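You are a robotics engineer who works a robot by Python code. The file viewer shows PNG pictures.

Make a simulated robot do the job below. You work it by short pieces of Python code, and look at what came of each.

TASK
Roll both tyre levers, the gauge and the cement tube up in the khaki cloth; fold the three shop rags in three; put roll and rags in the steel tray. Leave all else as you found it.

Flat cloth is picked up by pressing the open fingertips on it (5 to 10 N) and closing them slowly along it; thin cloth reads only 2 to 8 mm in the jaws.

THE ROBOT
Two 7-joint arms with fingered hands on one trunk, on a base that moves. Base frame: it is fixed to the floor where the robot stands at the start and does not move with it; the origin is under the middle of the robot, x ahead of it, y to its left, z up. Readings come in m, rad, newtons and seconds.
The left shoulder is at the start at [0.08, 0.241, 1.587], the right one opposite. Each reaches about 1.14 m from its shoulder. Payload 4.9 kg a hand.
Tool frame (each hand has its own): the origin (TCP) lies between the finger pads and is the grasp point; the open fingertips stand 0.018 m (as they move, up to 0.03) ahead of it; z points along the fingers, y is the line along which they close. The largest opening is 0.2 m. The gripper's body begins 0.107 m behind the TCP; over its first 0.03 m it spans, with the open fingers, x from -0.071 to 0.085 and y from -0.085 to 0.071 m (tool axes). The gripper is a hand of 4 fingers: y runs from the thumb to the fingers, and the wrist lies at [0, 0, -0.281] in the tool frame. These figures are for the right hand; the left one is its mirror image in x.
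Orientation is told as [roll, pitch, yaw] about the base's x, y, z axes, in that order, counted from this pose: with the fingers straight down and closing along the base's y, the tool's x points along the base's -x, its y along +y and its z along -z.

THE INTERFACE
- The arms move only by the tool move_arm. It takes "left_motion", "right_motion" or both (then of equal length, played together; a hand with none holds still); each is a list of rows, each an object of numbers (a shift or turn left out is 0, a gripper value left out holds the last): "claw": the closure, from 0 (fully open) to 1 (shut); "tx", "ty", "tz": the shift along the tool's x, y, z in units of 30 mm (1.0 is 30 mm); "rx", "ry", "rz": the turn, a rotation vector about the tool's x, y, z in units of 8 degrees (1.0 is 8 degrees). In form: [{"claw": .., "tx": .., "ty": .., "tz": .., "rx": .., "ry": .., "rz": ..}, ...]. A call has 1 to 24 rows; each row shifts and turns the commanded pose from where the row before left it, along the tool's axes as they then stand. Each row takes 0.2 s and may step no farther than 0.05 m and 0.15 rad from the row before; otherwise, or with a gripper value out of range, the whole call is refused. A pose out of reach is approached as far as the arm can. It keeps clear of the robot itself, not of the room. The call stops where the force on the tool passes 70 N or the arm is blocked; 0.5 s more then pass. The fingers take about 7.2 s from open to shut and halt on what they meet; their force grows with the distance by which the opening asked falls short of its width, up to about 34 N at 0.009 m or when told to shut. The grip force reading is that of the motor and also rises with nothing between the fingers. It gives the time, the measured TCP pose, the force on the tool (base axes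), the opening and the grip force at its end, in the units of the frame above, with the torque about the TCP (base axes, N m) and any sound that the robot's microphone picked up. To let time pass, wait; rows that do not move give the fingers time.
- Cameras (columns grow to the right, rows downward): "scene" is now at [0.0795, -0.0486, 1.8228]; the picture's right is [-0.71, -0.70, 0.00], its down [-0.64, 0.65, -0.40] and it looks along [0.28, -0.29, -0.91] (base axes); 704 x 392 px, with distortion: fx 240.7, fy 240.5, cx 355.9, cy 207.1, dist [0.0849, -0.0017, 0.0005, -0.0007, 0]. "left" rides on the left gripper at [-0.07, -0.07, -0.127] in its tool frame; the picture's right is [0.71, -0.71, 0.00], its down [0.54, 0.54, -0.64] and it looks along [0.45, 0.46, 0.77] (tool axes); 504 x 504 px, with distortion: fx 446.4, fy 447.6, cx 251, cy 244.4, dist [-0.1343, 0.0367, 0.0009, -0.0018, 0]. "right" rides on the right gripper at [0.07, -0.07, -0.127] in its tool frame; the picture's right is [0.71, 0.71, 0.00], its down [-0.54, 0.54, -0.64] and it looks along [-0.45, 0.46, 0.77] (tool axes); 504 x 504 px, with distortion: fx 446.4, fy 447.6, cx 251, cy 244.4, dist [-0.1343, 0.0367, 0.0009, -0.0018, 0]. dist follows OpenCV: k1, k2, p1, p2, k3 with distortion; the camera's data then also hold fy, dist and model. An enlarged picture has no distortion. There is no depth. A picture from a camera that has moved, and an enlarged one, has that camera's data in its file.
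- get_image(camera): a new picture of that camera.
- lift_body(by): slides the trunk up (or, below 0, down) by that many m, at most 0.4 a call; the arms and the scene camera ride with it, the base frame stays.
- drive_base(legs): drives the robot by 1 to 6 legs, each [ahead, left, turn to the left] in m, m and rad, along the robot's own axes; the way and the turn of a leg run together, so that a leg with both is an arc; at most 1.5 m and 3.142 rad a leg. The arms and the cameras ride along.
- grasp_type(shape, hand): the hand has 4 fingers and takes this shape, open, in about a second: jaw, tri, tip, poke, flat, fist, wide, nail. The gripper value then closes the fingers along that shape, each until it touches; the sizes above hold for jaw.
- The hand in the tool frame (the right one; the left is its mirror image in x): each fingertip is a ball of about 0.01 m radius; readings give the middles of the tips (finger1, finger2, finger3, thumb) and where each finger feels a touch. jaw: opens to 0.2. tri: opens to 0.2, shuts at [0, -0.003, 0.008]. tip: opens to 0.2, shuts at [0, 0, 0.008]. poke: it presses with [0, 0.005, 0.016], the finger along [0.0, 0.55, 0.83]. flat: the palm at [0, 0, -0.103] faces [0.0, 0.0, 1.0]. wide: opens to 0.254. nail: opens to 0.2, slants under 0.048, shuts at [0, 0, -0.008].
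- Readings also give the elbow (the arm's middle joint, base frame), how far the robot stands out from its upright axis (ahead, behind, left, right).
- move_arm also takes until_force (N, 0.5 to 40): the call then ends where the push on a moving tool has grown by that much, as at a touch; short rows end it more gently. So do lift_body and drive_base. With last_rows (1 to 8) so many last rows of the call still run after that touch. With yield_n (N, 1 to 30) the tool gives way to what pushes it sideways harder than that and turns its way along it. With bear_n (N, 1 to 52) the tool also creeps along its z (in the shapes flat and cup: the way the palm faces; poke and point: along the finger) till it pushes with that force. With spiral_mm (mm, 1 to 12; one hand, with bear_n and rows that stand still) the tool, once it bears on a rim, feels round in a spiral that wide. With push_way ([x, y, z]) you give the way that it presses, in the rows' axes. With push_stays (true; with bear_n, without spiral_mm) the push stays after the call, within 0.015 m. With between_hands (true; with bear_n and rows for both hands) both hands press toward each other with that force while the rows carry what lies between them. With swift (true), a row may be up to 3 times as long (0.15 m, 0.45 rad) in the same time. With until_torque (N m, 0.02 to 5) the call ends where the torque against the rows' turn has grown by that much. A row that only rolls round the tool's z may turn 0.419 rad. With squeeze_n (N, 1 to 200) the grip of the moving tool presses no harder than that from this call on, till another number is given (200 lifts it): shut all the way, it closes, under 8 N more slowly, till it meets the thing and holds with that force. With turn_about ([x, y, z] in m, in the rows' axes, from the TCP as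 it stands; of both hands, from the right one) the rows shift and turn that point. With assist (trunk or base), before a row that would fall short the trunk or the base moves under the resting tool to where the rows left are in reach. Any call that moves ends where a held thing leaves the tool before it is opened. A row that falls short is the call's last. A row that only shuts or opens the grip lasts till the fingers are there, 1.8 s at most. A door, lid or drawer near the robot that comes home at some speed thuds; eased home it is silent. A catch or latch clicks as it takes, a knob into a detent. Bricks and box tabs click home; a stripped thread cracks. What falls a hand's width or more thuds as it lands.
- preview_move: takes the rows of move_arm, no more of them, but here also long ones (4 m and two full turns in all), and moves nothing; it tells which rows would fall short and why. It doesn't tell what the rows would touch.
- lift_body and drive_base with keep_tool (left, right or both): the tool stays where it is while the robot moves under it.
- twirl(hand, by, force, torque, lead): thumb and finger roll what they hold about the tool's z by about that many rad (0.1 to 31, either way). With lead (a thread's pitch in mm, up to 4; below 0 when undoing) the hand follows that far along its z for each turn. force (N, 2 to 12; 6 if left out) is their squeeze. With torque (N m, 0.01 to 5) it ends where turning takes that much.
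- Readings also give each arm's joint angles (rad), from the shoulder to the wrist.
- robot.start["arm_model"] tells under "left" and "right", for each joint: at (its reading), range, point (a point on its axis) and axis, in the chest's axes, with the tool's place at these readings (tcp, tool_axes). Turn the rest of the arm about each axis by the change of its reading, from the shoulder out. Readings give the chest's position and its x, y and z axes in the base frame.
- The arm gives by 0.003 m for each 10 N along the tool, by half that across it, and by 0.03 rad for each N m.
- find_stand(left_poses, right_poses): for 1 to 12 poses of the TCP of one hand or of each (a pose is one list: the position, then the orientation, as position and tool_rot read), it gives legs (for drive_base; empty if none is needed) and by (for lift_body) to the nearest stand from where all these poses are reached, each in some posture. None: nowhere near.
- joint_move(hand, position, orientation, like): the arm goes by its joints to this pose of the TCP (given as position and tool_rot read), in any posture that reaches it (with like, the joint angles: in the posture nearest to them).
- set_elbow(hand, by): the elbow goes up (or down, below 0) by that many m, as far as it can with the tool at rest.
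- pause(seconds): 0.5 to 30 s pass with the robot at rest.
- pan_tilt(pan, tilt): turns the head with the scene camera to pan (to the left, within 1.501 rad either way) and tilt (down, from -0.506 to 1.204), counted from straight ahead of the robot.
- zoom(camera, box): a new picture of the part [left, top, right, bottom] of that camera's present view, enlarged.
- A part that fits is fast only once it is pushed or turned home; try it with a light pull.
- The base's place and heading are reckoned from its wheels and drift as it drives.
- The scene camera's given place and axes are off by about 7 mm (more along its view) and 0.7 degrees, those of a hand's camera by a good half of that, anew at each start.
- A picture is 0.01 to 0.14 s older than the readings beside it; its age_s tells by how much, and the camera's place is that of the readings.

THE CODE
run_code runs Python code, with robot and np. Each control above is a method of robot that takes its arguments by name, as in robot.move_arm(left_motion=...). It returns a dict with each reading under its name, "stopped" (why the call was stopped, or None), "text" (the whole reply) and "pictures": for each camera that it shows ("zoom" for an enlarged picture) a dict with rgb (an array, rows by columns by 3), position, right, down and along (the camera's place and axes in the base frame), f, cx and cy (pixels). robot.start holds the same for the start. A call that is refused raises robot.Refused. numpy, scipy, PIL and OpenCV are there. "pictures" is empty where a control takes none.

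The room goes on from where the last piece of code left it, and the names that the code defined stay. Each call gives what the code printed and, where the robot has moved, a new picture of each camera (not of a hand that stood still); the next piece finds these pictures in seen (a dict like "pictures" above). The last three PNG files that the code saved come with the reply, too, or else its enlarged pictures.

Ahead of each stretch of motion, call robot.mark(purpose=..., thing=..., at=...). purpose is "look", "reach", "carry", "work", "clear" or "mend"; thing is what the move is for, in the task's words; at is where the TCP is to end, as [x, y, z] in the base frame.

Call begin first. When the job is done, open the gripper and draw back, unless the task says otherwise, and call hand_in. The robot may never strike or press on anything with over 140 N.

Request:
begin()

```text
The code runs in /workdir/runs/start0.
time_s: 0.0
left_position: [0.4962, -0.0289, 1.0046]
left_tool_rot: [0.002, 0.002, 0.0]
left_wrist_force: [0.0, 0.0, 0.0]
left_torque: [0.0, 0.0, 0.0]
left_finger_gap: 0.1999
left_gripper_force: 0.1
left_shape: jaw
left_fingertips: [[-0.1092, 0.0004, 0.0079], [-0.0001, 0.1097, 0.0078], [0.1104, -0.0003, 0.008], [-0.0001, -0.1103, 0.0082]]
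left_joint angles: [-1.669, 0.906, 1.787, 1.876, -0.876, -1.593, 1.297]
left_elbow: [0.086, -0.108, 1.304]
right_position: [0.4387, -0.5742, 1.001]
right_tool_rot: [0.0, 0.002, 0.002]
right_wrist_force: [0.0, 0.0, 0.0]
right_torque: [0.0, 0.0, 0.0]
right_finger_gap: 0.1999
right_gripper_force: 0.0
right_shape: jaw
right_fingertips: [[0.108, 0.0002, 0.0084], [0.0007, 0.1088, 0.0079], [-0.1086, 0.0006, 0.0081], [-0.0003, -0.1103, 0.0078]]
right_joint angles: [-0.408, 0.463, 1.482, 1.888, -0.487, -1.892, -2.803]
right_elbow: [0.283, -0.198, 1.188]
trunk travel left (down, up): [-0.604, 0.236]
robot x, y, heading: [-0.0, 0.0018, -0.001]
stands out: [0.62, 0.3, 0.33, 0.7]
chest position: [0.0045, -0.0035, 1.5864]
chest axes: [[1.0, 0.0, -0.0029], [0.0, 1.0, 0.0022], [0.0029, -0.0022, 1.0]]
head pan, tilt: [-0.789, 1.15]
at 0 s; pictures: scene, right, left
```

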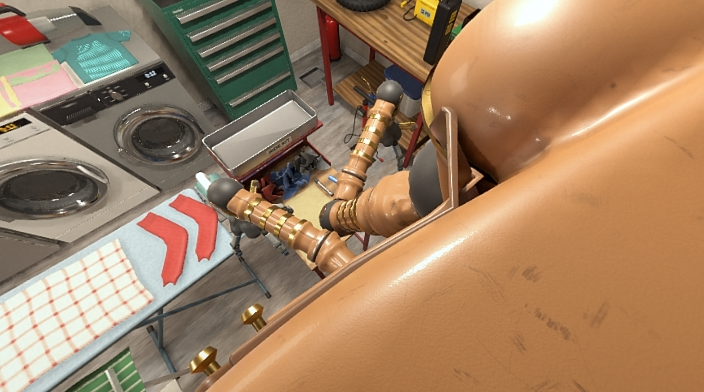

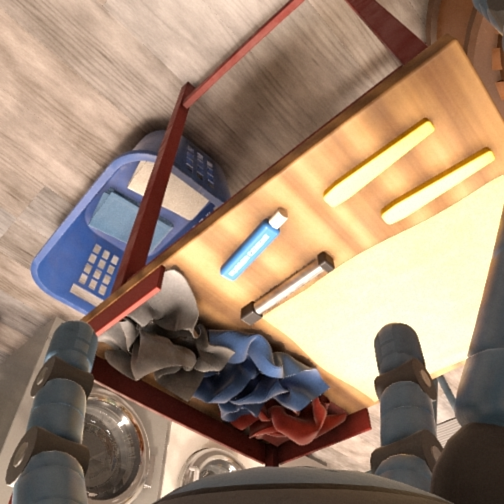

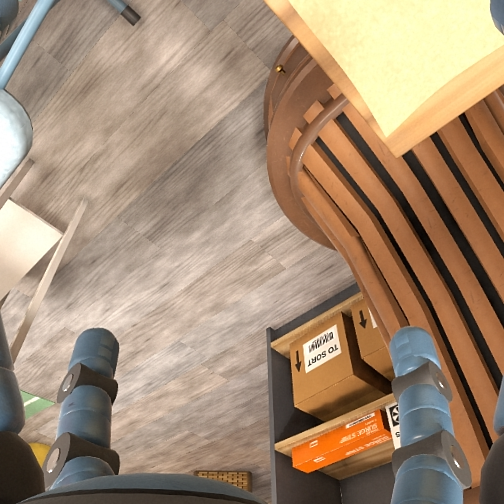

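```python
import numpy as np, cv2
from PIL import Image
print(robot.start.keys())
for k,v in robot.start['pictures'].items():
    print(k,{a:(b if a!='rgb' else b.shape) for a,b in v.items()})
print(robot.start['arm_model'])
z=robot.zoom(camera='scene',box=[190,80,370,260])
print({a:(b if a!='rgb' else b.shape) for a,b in z['pictures']['zoom'].items()})
print(z['text'])
```

```text
dict_keys(['stopped', 'text', 'time_s', 'left_position', 'left_tool_rot', 'left_wrist_force', 'left_torque', 'left_finger_gap', 'left_gripper_force', 'left_shape', 'left_fingertips', 'left_joint angles', 'left_elbow', 'right_position', 'right_tool_rot', 'right_wrist_force', 'right_torque', 'right_finger_gap', 'right_gripper_force', 'right_shape', 'right_fingertips', 'right_joint angles', 'right_elbow', 'trunk travel left (down, up)', 'robot x, y, heading', 'stands out', 'chest position', 'chest axes', 'head pan, tilt', 'pictures', 'arm_model'])
scene {'position': array([ 0.0795, -0.0486,  1.8228]), 'right': array([-7.098e-01, -7.044e-01,  5.000e-04]), 'down': array([-0.6444,  0.6491, -0.4043]), 'along': array([ 0.2845, -0.2873, -0.9146]), 'f': 240.7, 'cx': 355.9, 'cy': 207.1, 'fy': 240.5, 'dist': array([ 0.0849, -0.0017,  0.0005, -0.0007,  0.    ]), 'model': 'radial', 'age_s': 0.048, 'rgb': (392, 704, 3)}
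right {'position': array([ 0.3696, -0.6456,  1.1289]), 'right': array([-0.7079,  0.7063,  0.0017]), 'down': array([0.5422, 0.5419, 0.6422]), 'along': array([ 0.4527,  0.4555, -0.7665]), 'f': 446.4, 'cx': 251.0, 'cy': 244.4, 'fy': 447.6, 'dist': array([-0.1343,  0.0367,  0.0009, -0.0018,  0.    ]), 'model': 'radial', 'age_s': 0.045, 'rgb': (504, 504, 3)}
left {'position': array([ 0.5661, -0.1   ,  1.1319]), 'right': array([-7.082e-01, -7.060e-01, -1.000e-04]), 'down': array([-0.5395,  0.541 ,  0.6452]), 'along': array([-0.4555,  0.4569, -0.764 ]), 'f': 446.4, 'cx': 251.0, 'cy': 244.4, 'fy': 447.6, 'dist': array([-0.1343,  0.0367,  0.0009, -0.0018,  0.    ]), 'model': 'radial', 'age_s': 0.024, 'rgb': (504, 504, 3)}
{'left': {'at': [-1.66836, 0.906, 1.78757, 1.87553, -0.87668, -1.59331, 1.29695], 'range': [[-1.8675, 1.8675], [-1.15192, 2.16421], [-2.56563, 2.56563], [0.03491, 2.56563], [-2.86234, 2.86234], [-2.00713, 2.00713], [-3.00197, 3.00197]], 'point': [[0.0751, 0.2447, 0.1101], [0.0754, 0.2445, -0.0002], [0.0654, 0.1392, -0.0827], [0.0827, -0.1049, -0.2823], [0.2192, -0.0997, -0.3052], [0.4893, -0.0239, -0.298], [0.4896, -0.024, -0.368]], 'axis': [[-0.0029, 0.0022, 1.0], [-0.9952, 0.0975, -0.0031], [0.0749, 0.7846, 0.6154], [0.1532, -0.6189, 0.7704], [-0.9624, -0.2703, -0.0258], [0.2703, -0.9628, 0.0032], [-0.0041, 0.0022, 1.0]], 'slides': [False, False, False, False, False, False, False], 'tcp': [0.4904, -0.0245, -0.5787], 'tool_axes': [[-1.0, 0.0001, -0.0041], [0.0001, 1.0, -0.0022], [0.0041, -0.0022, -1.0]]}, 'right': {'at': [-0.40841, 0.46286, 1.48213, 1.88897, -0.48747, -1.89211, -2.80335], 'range': [[-1.8675, 1.8675], [-1.15192, 2.16421], [-2.56563, 2.56563], [0.03491, 2.56563], [-2.86234, 2.86234], [-2.00713, 2.00713], [-3.00197, 3.00197]], 'point': [[0.0751, -0.2372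, 0.1112], [0.0754, -0.2374, 0.0009], [0.1308, -0.2139, -0.119], [0.2792, -0.1955, -0.3971], [0.3432, -0.3181, -0.3894], [0.4318, -0.5688, -0.2995], [0.4321, -0.569, -0.3695]], 'axis': [[0.0029, -0.0022, -1.0], [0.3972, -0.9177, 0.0032], [0.4123, 0.1754, -0.894], [-0.7815, -0.4362, -0.446], [0.3157, -0.8932, 0.3203], [-0.9425, -0.3341, -0.0026], [0.004, -0.0036, -1.0]], 'slides': [False, False, False, False, False, False, False], 'tcp': [0.4329, -0.5698, -0.5802], 'tool_axes': [[-1.0, -0.0024, -0.004], [-0.0024, 1.0, -0.0036], [0.004, -0.0036, -1.0]]}}
{'position': array([ 0.0795, -0.0486,  1.8228]), 'right': array([-7.098e-01, -7.044e-01,  5.000e-04]), 'down': array([-0.6444,  0.6491, -0.4043]), 'along': array([ 0.2845, -0.2873, -0.9146]), 'f': 530.5, 'cx': 512.1, 'cy': 274.2, 'age_s': 0.048, 'rgb': (390, 704, 3)}
2.20 times; it has an f, cx and cy of its own
at 0 s; pictures: 002_zoom.png
```

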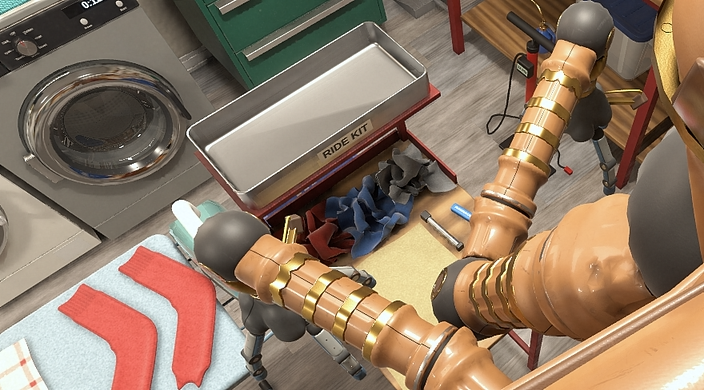

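```python
import os
def save(p,name,scale=1):
    im=Image.fromarray(p['rgb'])
    if scale!=1: im=im.resize((int(im.width*scale),int(im.height*scale)),Image.LANCZOS)
    im.save(name)
P0=robot.start['pictures']
save(P0['right'],'r0.png',2)
z1=robot.zoom(camera='scene',box=[230,130,350,230])['pictures']['zoom']
z2=robot.zoom(camera='right',box=[80,230,380,480])['pictures']['zoom']
save(z1,'z1.png',1.5);save(z2,'z2.png',2)
```

```text
at 0 s; pictures: r0.png, z1.png, z2.png
```

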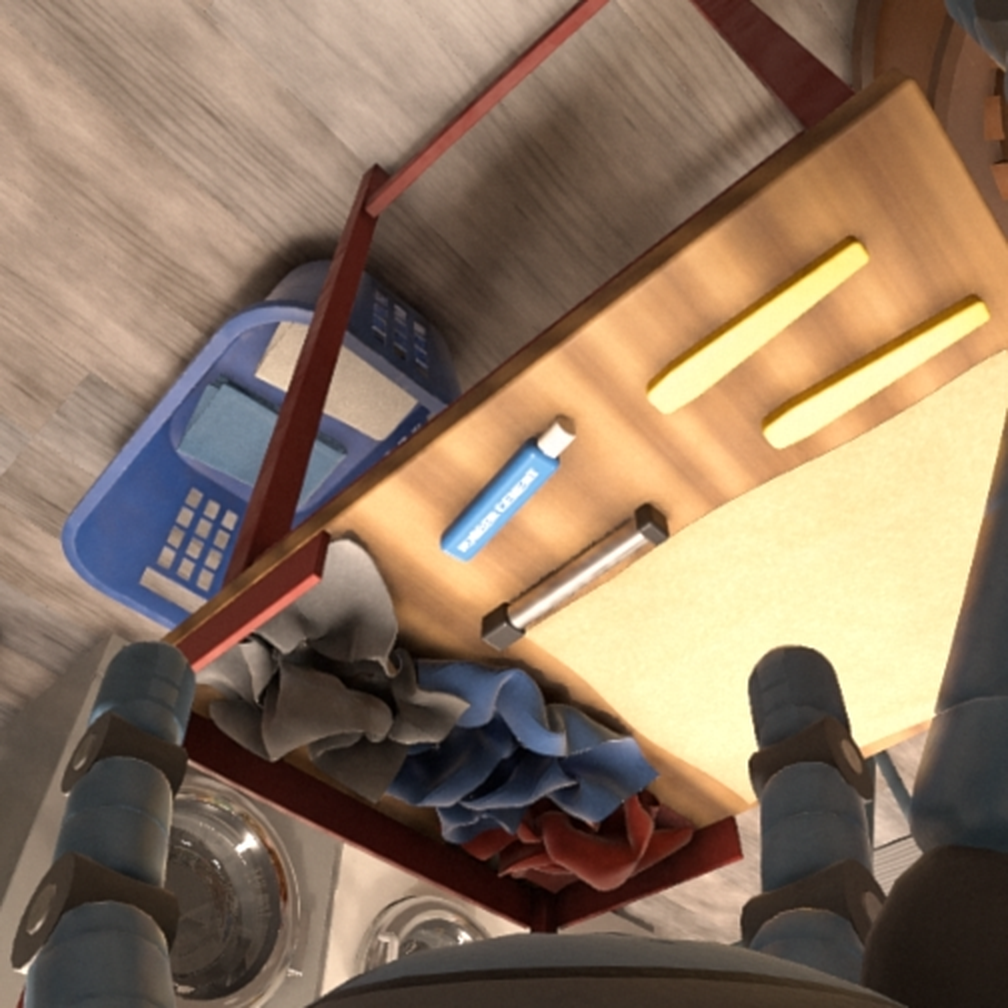

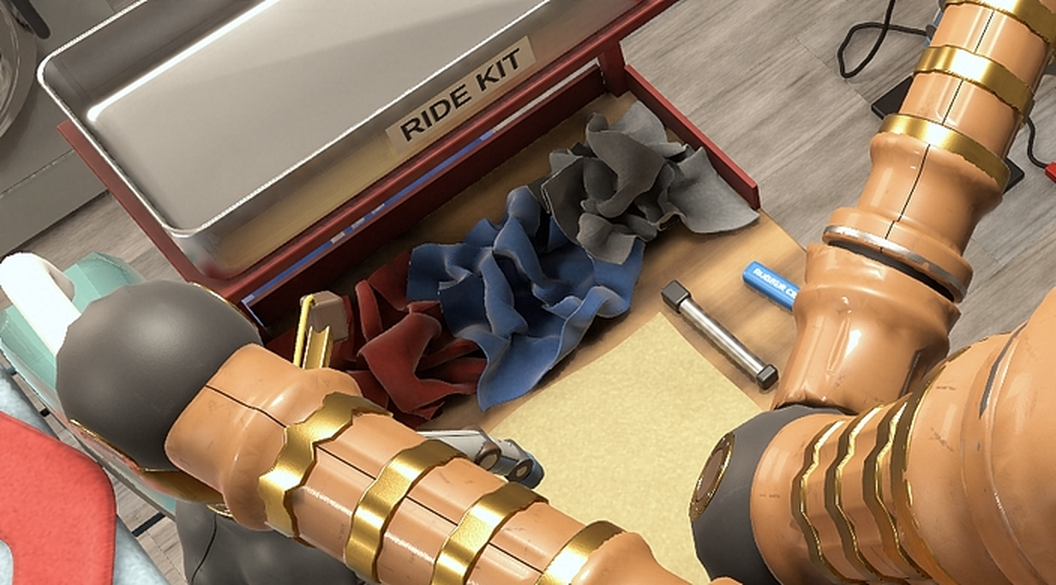

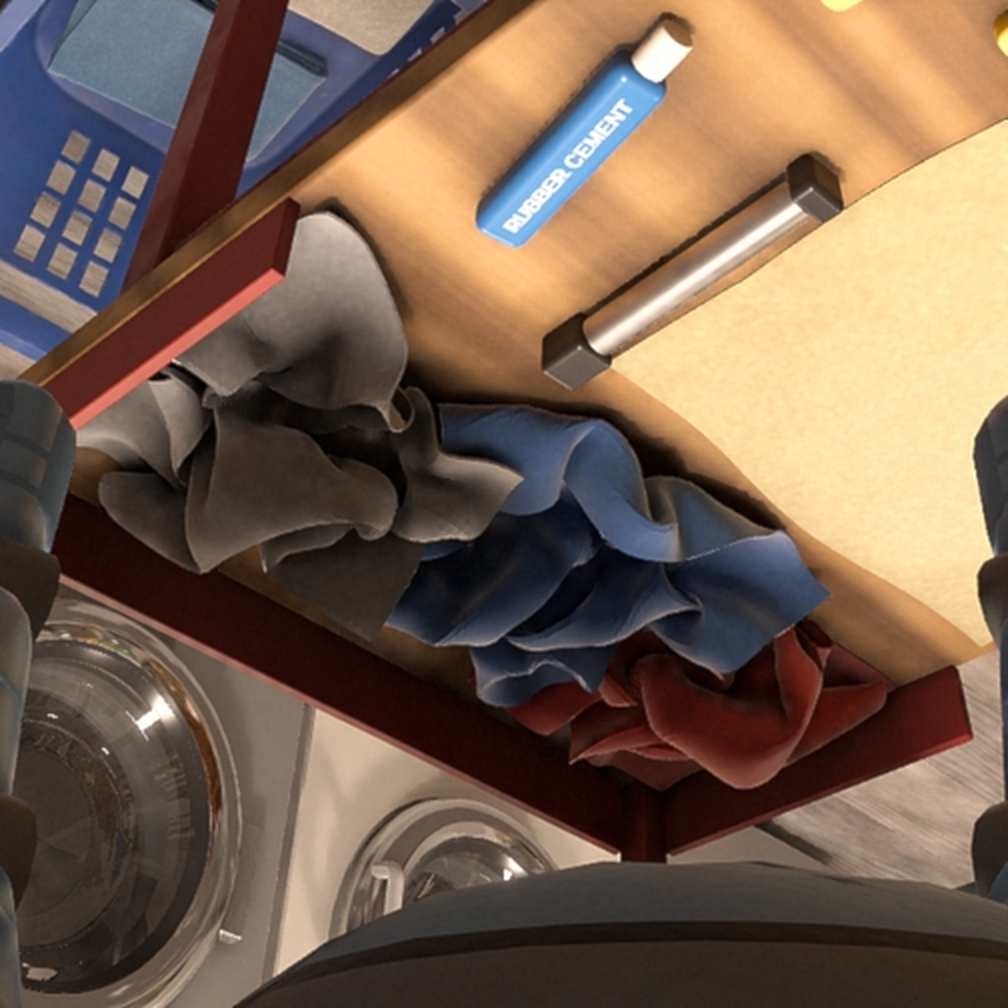

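```python
def ray(p,u,v):
    if 'dist' in p and p.get('dist') is not None:
        K=np.array([[p['f'],0,p['cx']],[0,p.get('fy',p['f']),p['cy']],[0,0,1.]])
        xy=cv2.undistortPointsIter(np.array([[[u,v]]],float),K,np.array(p['dist'],float),None,None,(cv2.TERM_CRITERIA_COUNT|cv2.TERM_CRITERIA_EPS,100,1e-9))[0,0]
    else:
        xy=np.array([(u-p['cx'])/p['f'],(v-p['cy'])/p.get('fy',p['f'])])
    d=xy[0]*np.array(p['right'])+xy[1]*np.array(p['down'])+np.array(p['along'])
    return np.array(p['position'],float),d/np.linalg.norm(d)
def onz(p,u,v,z):
    o,d=ray(p,u,v); return o+d*(z-o[2])/d[2]
def tri(*obs):
    A=np.zeros((3,3));b=np.zeros(3);rs=[]
    for p,u,v in obs:
        o,d=ray(p,u,v);M=np.eye(3)-np.outer(d,d);A+=M;b+=M@o;rs.append((o,M))
    x=np.linalg.solve(A,b)
    return x,[round(float(np.linalg.norm(M@(x-o))),4) for o,M in rs]
def proj(p,X):
    X=np.atleast_2d(np.array(X,float))-np.array(p['position'])
    c=np.stack([X@np.array(p['right']),X@np.array(p['down']),X@np.array(p['along'])],1)
    x=c[:,0]/c[:,2];y=c[:,1]/c[:,2]
    if p.get('dist') is not None:
        k1,k2,p1,p2,k3=p['dist'];r2=x*x+y*y;rad=1+k1*r2+k2*r2*r2+k3*r2**3
        x,y=x*rad+2*p1*x*y+p2*(r2+2*x*x),y*rad+p1*(r2+2*y*y)+2*p2*x*y
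    return np.stack([p['f']*x+p['cx'],p.get('fy',p['f'])*y+p['cy']],1)
np.set_printoptions(precision=4,suppress=True,linewidth=150)
R0=P0['right'];L0=P0['left']
print('gauge far',tri((z1,675/1.5,295/1.5),(z2,572/2,356/2)))
print('gauge near',tri((z1,766/1.5,376/1.5),(z2,818/2,190/2)))
print('cement end',tri((z1,750/1.5,270/1.5),(z2,497/2,233/2)))
print('cloth corner',tri((z1,661/1.5,312/1.5),(z2,612/2,366/2)))
print('rail end top',tri((z1,755/1.5,183/1.5),(z2,283/2,272/2)))
print('blue corner',tri((z1,483/1.5,411/1.5),(z2,830/2,594/2)))
```

```text
gauge far (array([ 0.6614, -0.3477,  0.7601]), [0.0057, 0.0057])
gauge near (array([ 0.544 , -0.3479,  0.7603]), [0.0017, 0.0017])
cement end (array([ 0.6357, -0.4113,  0.7571]), [0.0059, 0.0059])
cloth corner (array([ 0.6588, -0.3288,  0.756 ]), [0.005, 0.005])
rail end top (array([ 0.6835, -0.4662,  0.7825]), [0.0051, 0.0051])
blue corner (array([ 0.6855, -0.1603,  0.77  ]), [0.0054, 0.0054])
at 0 s; pictures: none, as the robot has not moved
```

```python
def ortho(p,z,x0=0.2,x1=1.0,y0=-0.6,y1=0.05,res=0.001,grid=0.05):
    # picture: up=+x, left=+y
    xs=np.arange(x1,x0,-res);ys=np.arange(y1,y0,-res)
    X,Y=np.meshgrid(xs,ys,indexing='ij')
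    Pt=np.stack([X.ravel(),Y.ravel(),np.full(X.size,z)],1)
    uv=proj(p,Pt).astype(np.float32)
    dep=(Pt-np.array(p['position']))@np.array(p['along'])
    rr=np.linalg.norm(Pt-np.array(p['position']),axis=1)
    if 'dist' in p and p['f']>400: uv[dep/rr<0.68]=-10
    uv[dep<=0]=-10
    im=cv2.remap(p['rgb'],uv[:,0].reshape(X.shape),uv[:,1].reshape(X.shape),cv2.INTER_CUBIC)
    im=np.ascontiguousarray(im)
    if grid:
        ov=im.copy()
        for x in np.arange(np.ceil(x0/grid-1e-6)*grid,x1+1e-9,grid):
            r=int(round((x1-x)/res));cv2.line(ov,(0,r),(im.shape[1],r),(0,255,255),1)
        for y in np.arange(np.ceil(y0/grid-1e-6)*grid,y1+1e-9,grid):
            c=int(round((y1-y)/res));cv2.line(ov,(c,0),(c,im.shape[0]),(0,255,255),1)
        im=cv2.addWeighted(im,0.72,ov,0.28,0)
        for x in np.arange(np.ceil(x0/grid-1e-6)*grid,x1+1e-9,grid):
            r=int(round((x1-x)/res));cv2.putText(im,'%.2f'%x,(2,r-2),0,0.4,(255,0,255),1,cv2.LINE_AA)
        for y in np.arange(np.ceil(y0/grid-1e-6)*grid,y1+1e-9,grid):
            c=int(round((y1-y)/res));cv2.putText(im,'%.2f'%y,(c+2,12),0,0.36,(255,0,255),1,cv2.LINE_AA)
    return im
def sv(a,name): Image.fromarray(a).save(name)
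S0=robot.zoom(camera='scene',box=[190,80,370,260])['pictures']['zoom']
sv(ortho(R0,0.75),'a.png');sv(ortho(L0,0.75),'b.png');sv(ortho(S0,0.75,x1=1.1),'c.png')
```

```text
at 0 s; pictures: a.png, b.png, c.png
```

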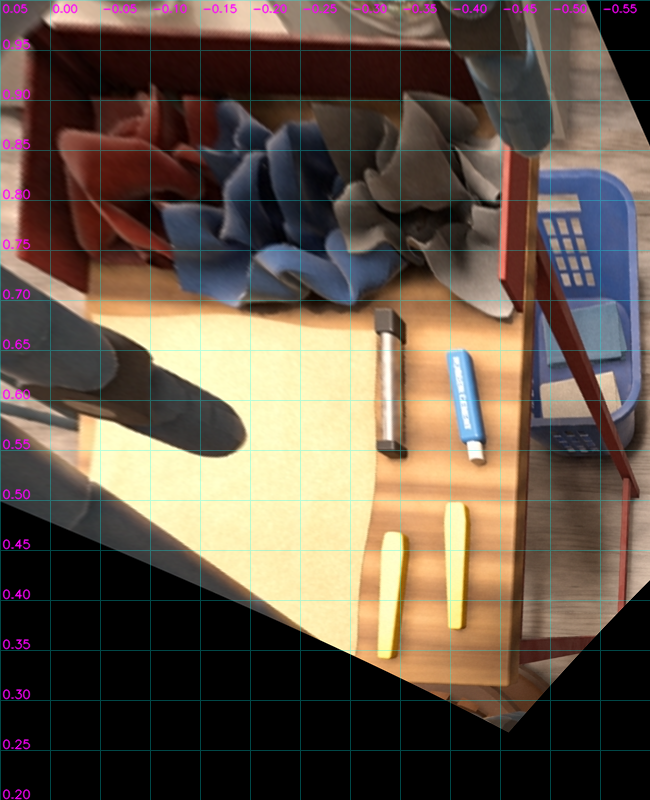

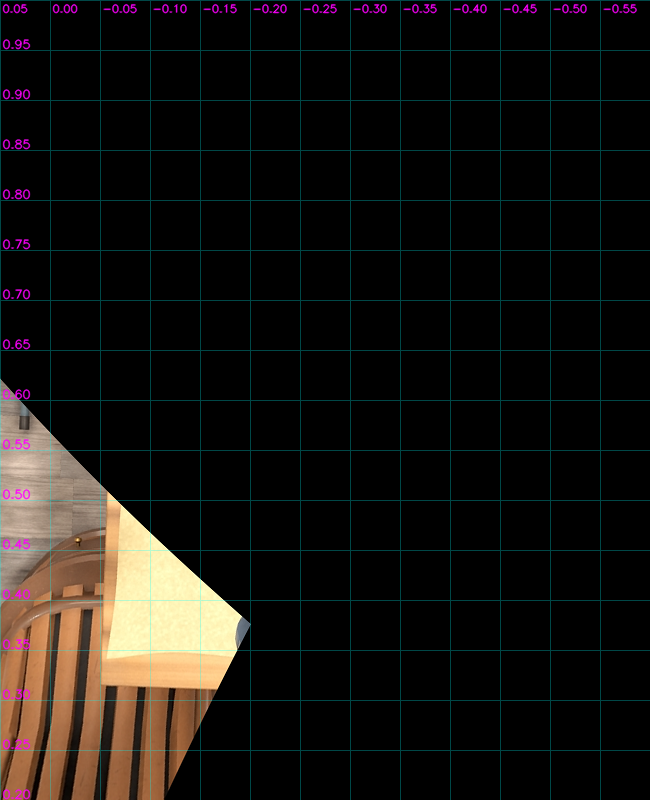

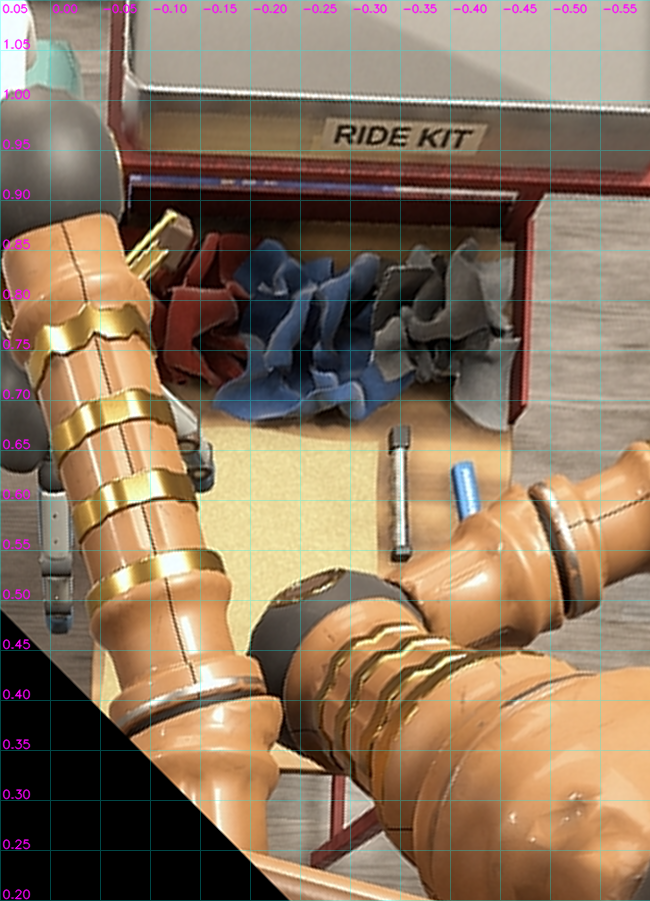

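```python
z3=robot.zoom(camera='scene',box=[195,80,335,190])['pictures']['zoom']
save(z3,'z3.png',2)
sv(ortho(S0,0.75,x0=0.6,x1=1.5,y0=-0.75,y1=0.05),'c.png')
z4=robot.zoom(camera='right',box=[0,300,300,504])['pictures']['zoom']
save(z4,'z4.png',2)
```

```text
at 0 s; pictures: z3.png, c.png, z4.png
```

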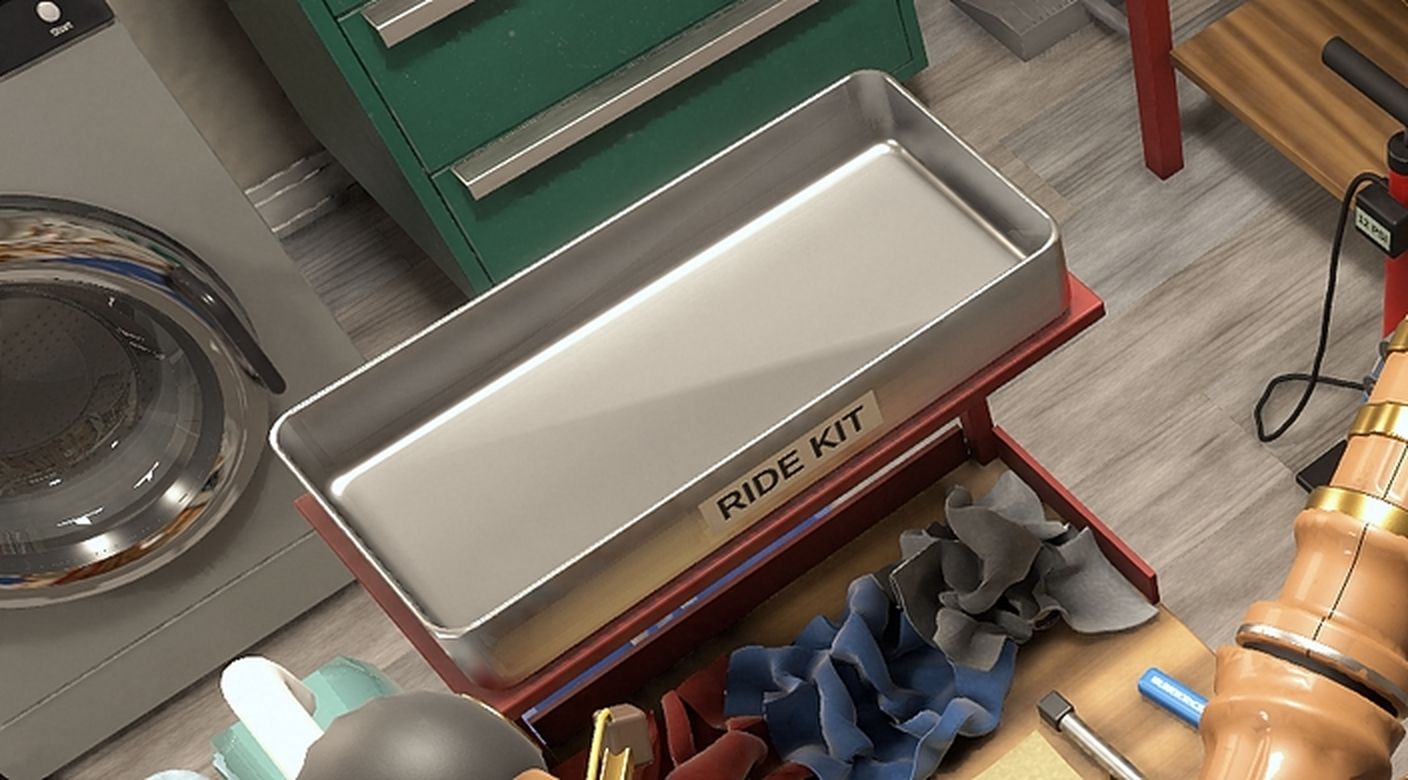

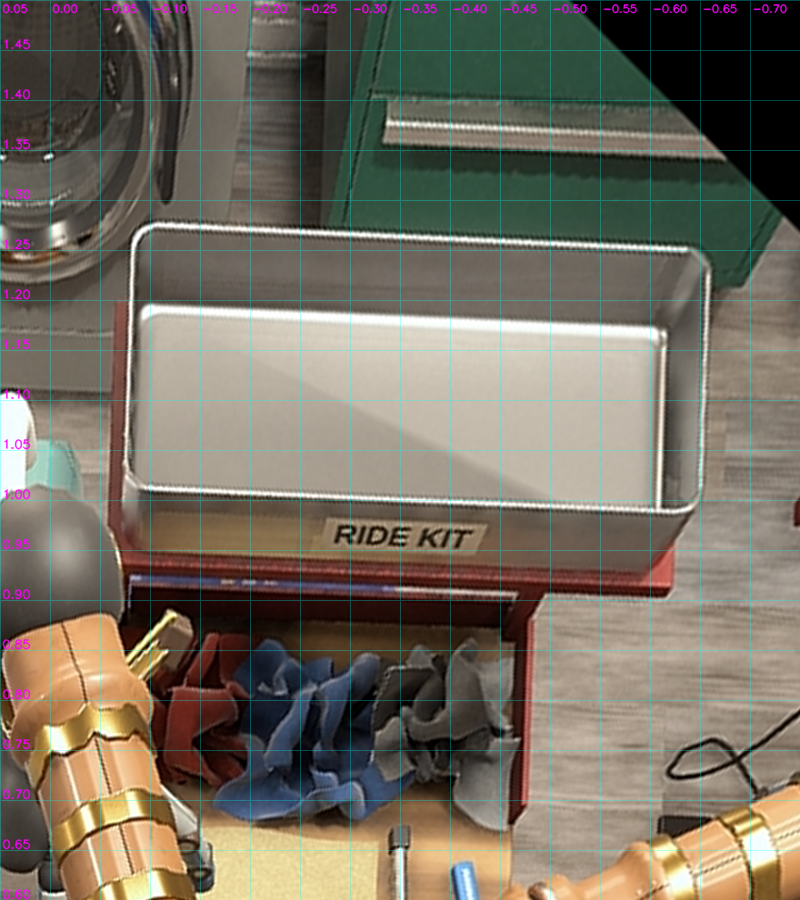

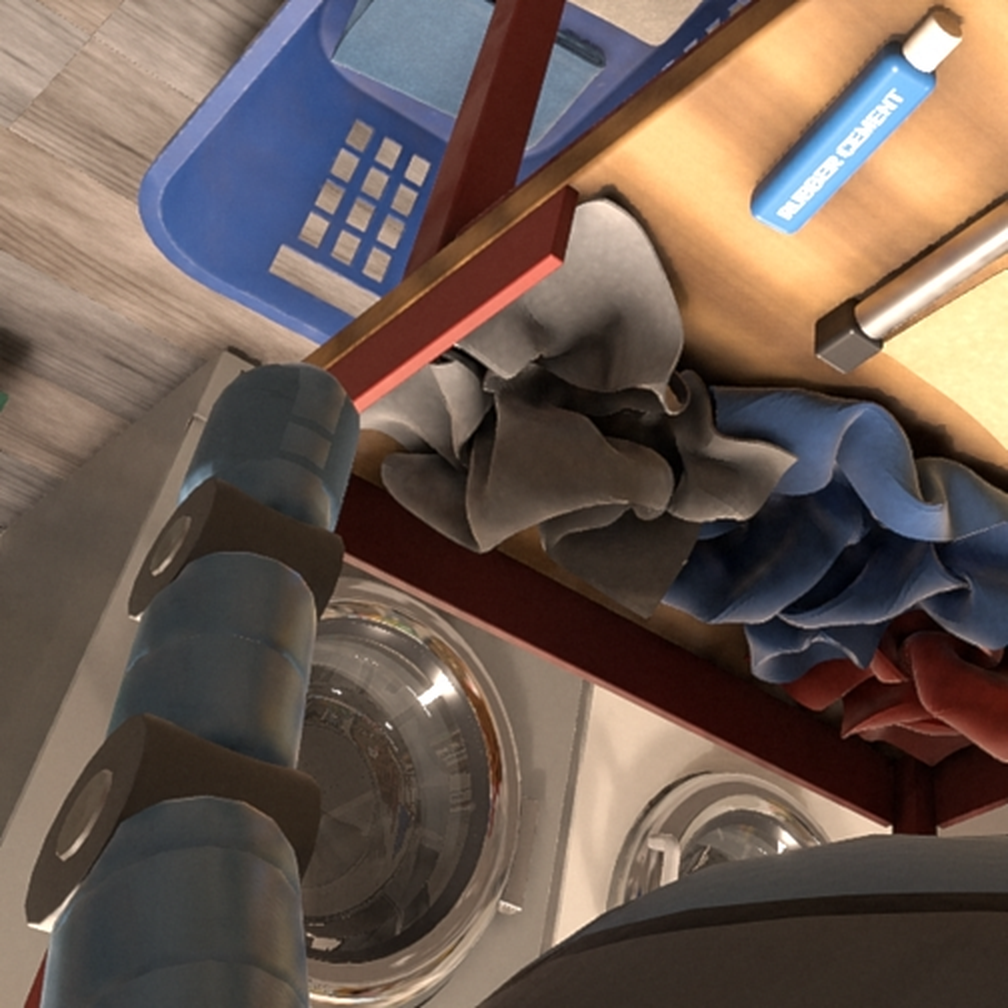

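```python
Sf=P0['scene']
a=ortho(Sf,0.0,x0=-0.8,x1=1.4,y0=-1.8,y1=0.8,res=0.003,grid=0.2)
b=ortho(R0,0.0,x0=-0.8,x1=1.4,y0=-1.8,y1=0.8,res=0.003,grid=0.2)
c=ortho(L0,0.0,x0=-0.8,x1=1.4,y0=-1.8,y1=0.8,res=0.003,grid=0.2)
sv(a,'a.png');sv(np.maximum(b,c),'b.png')
from scipy.spatial.transform import Rotation as Rot
from scipy.optimize import least_squares
AM=robot.start['arm_model']
RB=np.diag([-1.,1,-1])
def rotm(rpy): return Rot.from_euler('xyz',rpy).as_matrix()@RB
def rpy_of(R): return Rot.from_matrix(R@RB.T).as_euler('xyz')
def fk(hand,q,st):
    m=AM[hand];R=np.eye(3);t=np.zeros(3);pts=[]
    for i in range(7):
        p=np.array(m['point'][i]);a=np.array(m['axis'][i]);a=a/np.linalg.norm(a)
        pts.append(R@p+t)
        Ri=Rot.from_rotvec(a*(q[i]-m['at'][i])).as_matrix()
        t=t+R@(p-Ri@p);R=R@Ri
    C=np.array(st['chest axes']).T;c=np.array(st['chest position'])
    return C@(R@np.array(m['tcp'])+t)+c, C@R@np.array(m['tool_axes']).T,[C@p+c for p in pts]
st=robot.start
for h in('left','right'):
    p,R,pts=fk(h,st[h+'_joint angles'],st);print(p,rpy_of(R),pts[3],pts[5])
    print(np.linalg.norm(pts[3]-pts[1]),np.linalg.norm(pts[5]-pts[3]))
```

```text
[ 0.4934 -0.0272  1.0065] [-0.0005 -0.0024 -0.0007] [ 0.0862 -0.1078  1.3036] [ 0.4928 -0.027   1.2872]
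0.44912775571076713 0.4148880043808534
[ 0.4359 -0.5719  1.0034] [-0.0006 -0.0013  0.0023] [ 0.2826 -0.1982  1.1881] [ 0.4356 -0.5718  1.2841]
0.44910622180678844 0.41493027575043706
at 0 s; pictures: a.png, b.png
```

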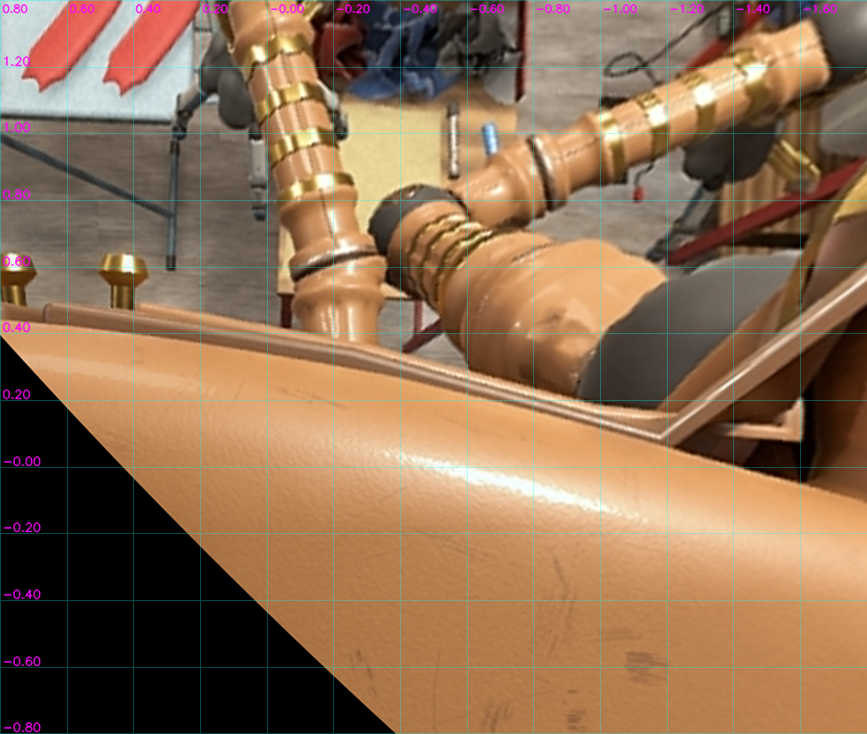

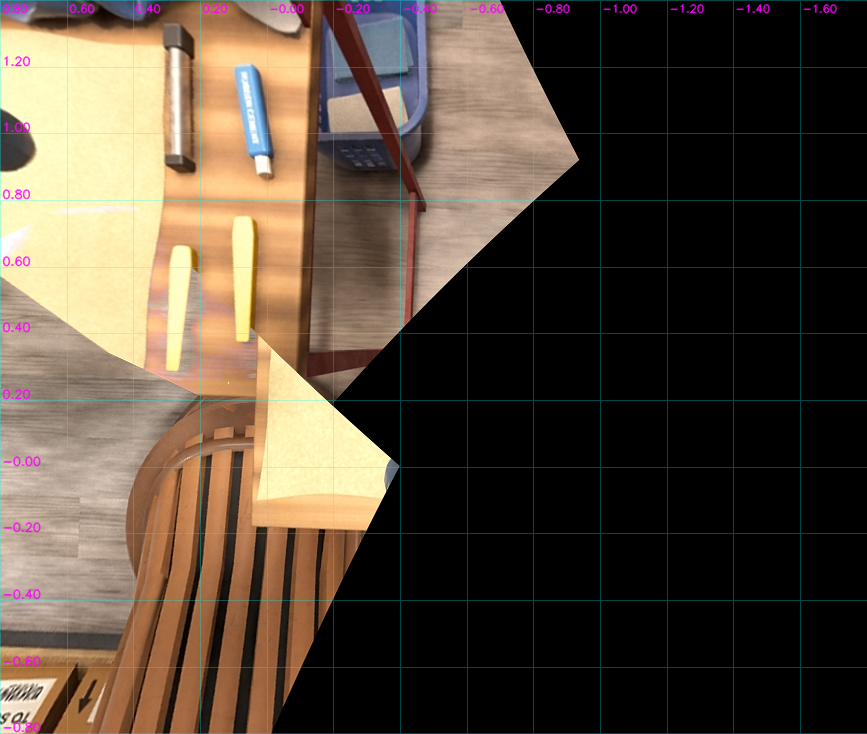

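```python
def show(r,keys=None):
    for k in r:
        if k in('text','pictures','arm_model'):continue
        if keys is None or any(s in k for s in keys): print(k,r[k])
robot.mark(purpose='reach',thing='khaki cloth',at=[0.44,-0.574,1.0])
st=robot.drive_base(legs=[[-0.03,-0.255,0]],keep_tool='both')
print(st['text'])
st=robot.pan_tilt(pan=0.0,tilt=1.1)
print(st['text'])
```

```text
time_s: 0.5
left_position: [0.4959, -0.0284, 1.0049]
left_tool_rot: [0.003, 0.002, 0.0]
left_wrist_force: [-0.4, -0.1, -0.2]
left_torque: [-0.04, -0.08, -0.04]
left_finger_gap: 0.1999
left_gripper_force: 0.1
left_shape: jaw
left_fingertips: [[-0.1092, 0.0004, 0.0079], [-0.0001, 0.1097, 0.0078], [0.1104, -0.0003, 0.008], [-0.0001, -0.1103, 0.0082]]
left_joint angles: [-1.669, 0.906, 1.787, 1.876, -0.878, -1.595, 1.297]
left_elbow: [0.086, -0.108, 1.304]
right_position: [0.4384, -0.5739, 1.0008]
right_tool_rot: [0.002, 0.003, 0.002]
right_wrist_force: [0.1, 0.0, 0.6]
right_torque: [0.01, 0.02, -0.02]
right_finger_gap: 0.1999
right_gripper_force: 0.1
right_shape: jaw
right_fingertips: [[0.108, 0.0002, 0.0084], [0.0007, 0.1088, 0.0079], [-0.1086, 0.0006, 0.0081], [-0.0003, -0.1103, 0.0078]]
right_joint angles: [-0.408, 0.463, 1.482, 1.888, -0.487, -1.894, -2.803]
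right_elbow: [0.283, -0.198, 1.188]
trunk travel left (down, up): [-0.604, 0.236]
robot x, y, heading: [-0.0, 0.0018, -0.001]
stands out: [0.62, 0.3, 0.33, 0.7]
chest position: [0.0045, -0.0035, 1.5864]
chest axes: [[1.0, 0.0, -0.0029], [0.0, 1.0, 0.0022], [0.0029, -0.0022, 1.0]]
head pan, tilt: [-0.789, 1.15]
cut short: leg 1
time_s: 2.0
left_position: [0.4959, -0.0285, 1.0049]
left_tool_rot: [0.003, 0.004, 0.0]
left_wrist_force: [-0.4, -0.1, -0.2]
left_torque: [-0.04, -0.09, -0.04]
left_finger_gap: 0.1999
left_gripper_force: 0.0
left_shape: jaw
left_fingertips: [[-0.1092, 0.0004, 0.0079], [-0.0001, 0.1097, 0.0078], [0.1104, -0.0003, 0.008], [-0.0001, -0.1103, 0.0082]]
left_joint angles: [-1.669, 0.906, 1.787, 1.876, -0.878, -1.595, 1.297]
left_elbow: [0.086, -0.108, 1.304]
right_position: [0.4384, -0.574, 1.0008]
right_tool_rot: [0.002, 0.003, 0.002]
right_wrist_force: [0.0, -0.1, 0.7]
right_torque: [0.03, -0.01, -0.02]
right_finger_gap: 0.1999
right_gripper_force: 0.1
right_shape: jaw
right_fingertips: [[0.108, 0.0002, 0.0084], [0.0007, 0.1088, 0.0079], [-0.1086, 0.0006, 0.0081], [-0.0003, -0.1103, 0.0078]]
right_joint angles: [-0.408, 0.463, 1.482, 1.888, -0.489, -1.894, -2.803]
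right_elbow: [0.283, -0.198, 1.188]
trunk travel left (down, up): [-0.604, 0.236]
robot x, y, heading: [-0.0, 0.0018, -0.001]
stands out: [0.62, 0.3, 0.33, 0.7]
chest position: [0.0046, -0.0035, 1.5864]
chest axes: [[1.0, 0.0, -0.0029], [0.0, 1.0, 0.0022], [0.0029, -0.0022, 1.0]]
head pan, tilt: [-0.002, 1.098]
at 2 s; pictures: scene
```

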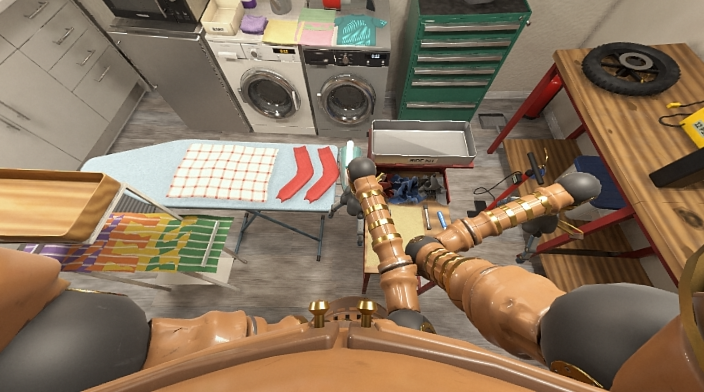

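```python
S1=seen['scene']
def swivel(pts,hand):
    s,e,w=pts[1],pts[3],pts[5];n=(w-s)/np.linalg.norm(w-s)
    dn=np.array([0,0,-1.]);dn=dn-n*(dn@n);dn/=np.linalg.norm(dn)
    out=np.cross(n,dn)
    if hand=='right':out=-out
    v=e-s;return np.arctan2(v@out,v@dn)
def ik(hand,p,R,st,sw=None,q0=None):
    rg=np.array(AM[hand]['range']);
    q0=np.clip(np.array(q0 if q0 is not None else st[hand+'_joint angles'],float),rg[:,0]+.02,rg[:,1]-.02)
    def f(q):
        pp,RR,pts=fk(hand,q,st)
        e=[*(pp-p)*10,*Rot.from_matrix(RR@R.T).as_rotvec()*3]
        if sw is not None: e.append(0.3*(swivel(pts,hand)-sw))
        return np.r_[e,0.003*(q-q0)]
    r=least_squares(f,q0,bounds=(rg[:,0]+.01,rg[:,1]-.01))
    pp,RR,pts=fk(hand,r.x,st)
    return r.x,np.linalg.norm(pp-p)+0.3*np.linalg.norm(Rot.from_matrix(RR@R.T).as_rotvec()),pts
stc=dict(st);stc['chest position']=np.array(st['chest position'])+[-0.03,-0.255,0]
for h in('left','right'):
    print(h,'now swivel',swivel(fk(h,st[h+'_joint angles'],st)[2],h))
    for sw in(0,0.4,0.8,1.2,1.6):
        q,e,pts=ik(h,np.array([0.48,-0.255+(0.13 if h=='left' else -0.13),0.78]),rotm([0,0,0]),stc,sw)
        print(sw,q,round(e,4),pts[3])
z5=robot.zoom(camera='scene',box=[320,100,520,290])['pictures']['zoom'];save(z5,'z5.png',2)
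```

```text
left now swivel -1.1189996658068972
0 [-1.8575  0.0303  1.6409  1.4808 -0.0304 -1.4854  1.7901] 0.0041 [ 0.0866 -0.0359  1.1394]
0.4 [-1.8575 -0.201   1.3705  1.499   0.1981 -1.4564  2.0397] 0.0028 [0.1119 0.0524 1.1467]
0.8 [-1.8575 -0.2611  1.3042  1.5147  0.2533 -1.4341  2.1014] 0.0091 [0.118  0.0753 1.1516]
1.2 [-1.8575 -0.3017  1.2609  1.5273  0.2891 -1.4156  2.1418] 0.0144 [0.1221 0.0907 1.1558]
1.6 [-1.8575 -0.3337  1.2278  1.538   0.3164 -1.399   2.1727] 0.0191 [0.1252 0.1029 1.1594]
right now swivel -0.5516652322454486
0 [-1.8575  0.0292  1.6393  1.4808 -0.0292 -1.4852 -1.35  ] 0.004 [ 0.0867 -0.4745  1.1395]
0.4 [-1.8575 -0.2003  1.3711  1.4989  0.1975 -1.4563 -1.1024] 0.0028 [ 0.1118 -0.5621  1.1467]
0.8 [-1.8575 -0.2605  1.3046  1.5147  0.2529 -1.4341 -1.0406] 0.0091 [ 0.1179 -0.585   1.1516]
1.2 [-1.8575 -0.3012  1.2612  1.5272  0.2887 -1.4156 -1.0001] 0.0144 [ 0.1219 -0.6005  1.1558]
1.6 [-1.8575 -0.3333  1.2281  1.538   0.3161 -1.399  -0.9692] 0.0191 [ 0.1251 -0.6126  1.1594]
at 2 s; pictures: z5.png
```

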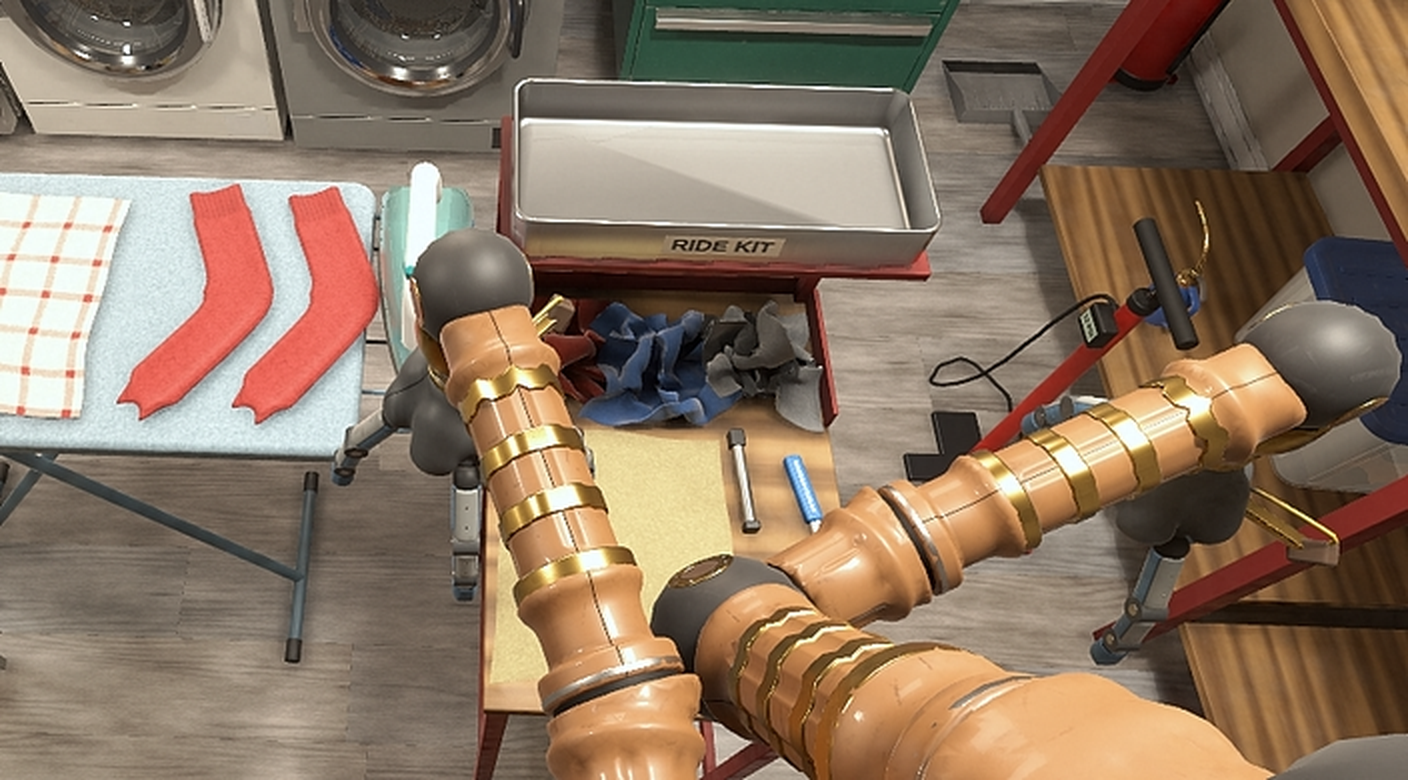

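```python
rng=np.random.default_rng(0)
def ik_all(hand,p,R,st,sw,n=25):
    rg=np.array(AM[hand]['range']);out=[]
    for i in range(n):
        q0=rng.uniform(rg[:,0],rg[:,1])
        q,e,pts=ik(hand,p,R,st,sw,q0)
        if e<0.002 and abs(swivel(pts,hand)-sw)<0.05 and not any(np.abs(q-o[0]).max()<0.1 for o in out): out.append((q,pts))
    return out
for h in('left','right'):
    for sw in(0.6,1.1):
        for q,pts in ik_all(h,np.array([0.48,-0.255+(0.13 if h=='left' else -0.13),0.78]),rotm([0,0,0]),stc,sw):
            print(h,sw,q,pts[3])
```

```text
left 0.6 [ 1.1129  0.3863 -1.8277  1.4912 -2.7629  1.4009 -0.9038] [0.1561 0.1107 1.1683]
left 0.6 [ 1.1135  0.386  -1.8277  1.4915  0.3783 -1.4014  2.2374] [0.1559 0.1107 1.1683]
left 1.1 [ 0.8952  0.6923 -2.0201  1.4912 -2.4846  1.2265 -0.5903] [0.249  0.1746 1.2308]
left 1.1 [ 0.8954  0.6922 -2.0201  1.4915  0.6569 -1.2268  2.5512] [0.2489 0.1747 1.2308]
right 0.6 [ 1.1133  0.386  -1.8279  1.4914  0.3784 -1.4012 -0.9037] [ 0.156  -0.6206  1.1683]
right 0.6 [ 1.1137  0.3861 -1.8285  1.4917 -2.7633  1.4012  2.238 ] [ 0.156  -0.6207  1.1683]
right 1.1 [ 0.8954  0.6924 -2.0207  1.4916 -2.4847  1.2265  2.5518] [ 0.249  -0.6847  1.2309]
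right 1.1 [ 0.8951  0.6923 -2.0203  1.4914  0.657  -1.2266 -0.5899] [ 0.249  -0.6846  1.2309]
at 2 s; pictures: none, as the robot has not moved
```

```python
print('bench edge',onz(S1,556,52,0.9),onz(S1,680,262,0.9),'leg foot',onz(z5,1100/2,640/2,0))
robot.mark(purpose='reach',thing='khaki cloth',at=[0.41,-0.83,1.0])
st=robot.drive_base(legs=[[-0.03,-0.255,0]])
show(st,['stopped','position','rot','joint','elbow','robot','chest'])
print(st['text'][-200:])
```

```text
bench edge [ 1.5678 -1.1539  0.9   ] [ 0.3548 -1.1316  0.9   ] leg foot [ 0.608  -1.2072  0.    ]
stopped None
left_position [0.4684, -0.2856, 1.0047]
left_tool_rot [0.002, 0.004, 0.007]
left_joint angles [-1.681, 0.86, 1.759, 1.878, -0.843, -1.632, 1.328]
left_elbow [0.057, -0.358, 1.289]
right_position [0.4141, -0.8317, 1.0021]
right_tool_rot [0.0, 0.004, 0.009]
right_joint angles [-0.412, 0.463, 1.484, 1.89, -0.489, -1.894, -2.803]
right_elbow [0.255, -0.459, 1.188]
robot x, y, heading [-0.0263, -0.2647, 0.006]
chest position [-0.0231, -0.2634, 1.5867]
chest axes [[1.0, 0.0056, -0.0031], [-0.0056, 1.0, 0.0004], [0.0031, -0.0004, 1.0]]
006]
stands out: [0.62, 0.3, 0.34, 0.69]
chest position: [-0.0231, -0.2634, 1.5867]
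chest axes: [[1.0, 0.0056, -0.0031], [-0.0056, 1.0, 0.0004], [0.0031, -0.0004, 1.0]]
head pan, tilt: [-0.002, 1.098]
at 5 s; pictures: scene, right, left
```

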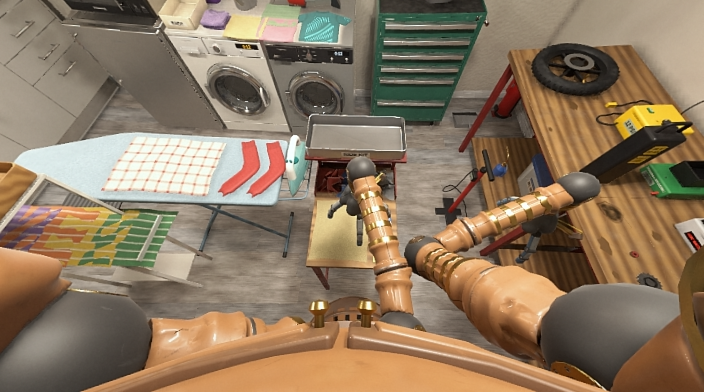

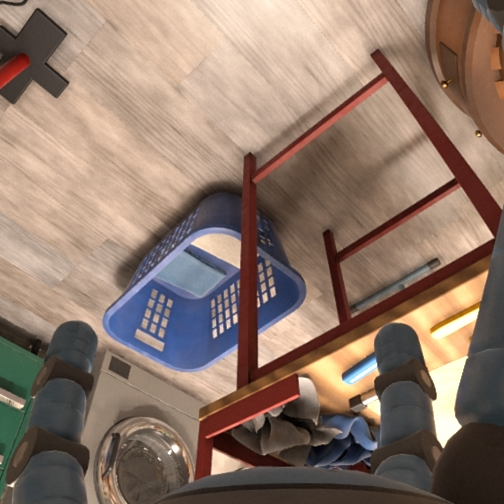

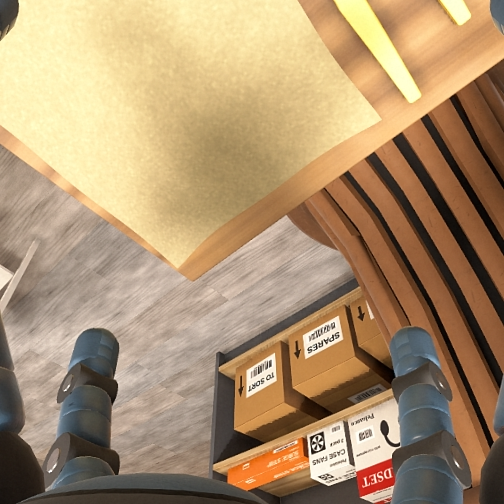

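```python
z6=robot.zoom(camera='scene',box=[290,105,420,205])['pictures']['zoom'];save(z6,'z6.png',2)
def lin_dev(hand,q0,q1,st,n=21):
    P=[fk(hand,np.array(q0)+(np.array(q1)-np.array(q0))*t,st) for t in np.linspace(0,1,n)]
    for p,R,pts in P[::2]: print(p,R[:,2],pts[3])
pl=np.array([0.45,0.02,0.98])
for q,pts in ik_all('left',pl,rotm([0,0,np.pi]),st,0.6): print(q,pts[3])
```

```text
[-1.5003 -0.4864  1.2247  2.0547  0.4727 -1.8459 -1.1219] [0.0748 0.1798 1.1841]
[ 1.6407  0.4866 -1.9165  2.0544  0.4728 -1.8457 -1.1217] [0.0748 0.1799 1.1842]
[ 1.6406  0.4864 -1.9164  2.0542 -2.669   1.8455  2.0197] [0.0749 0.1798 1.1841]
at 5 s; pictures: z6.png
```

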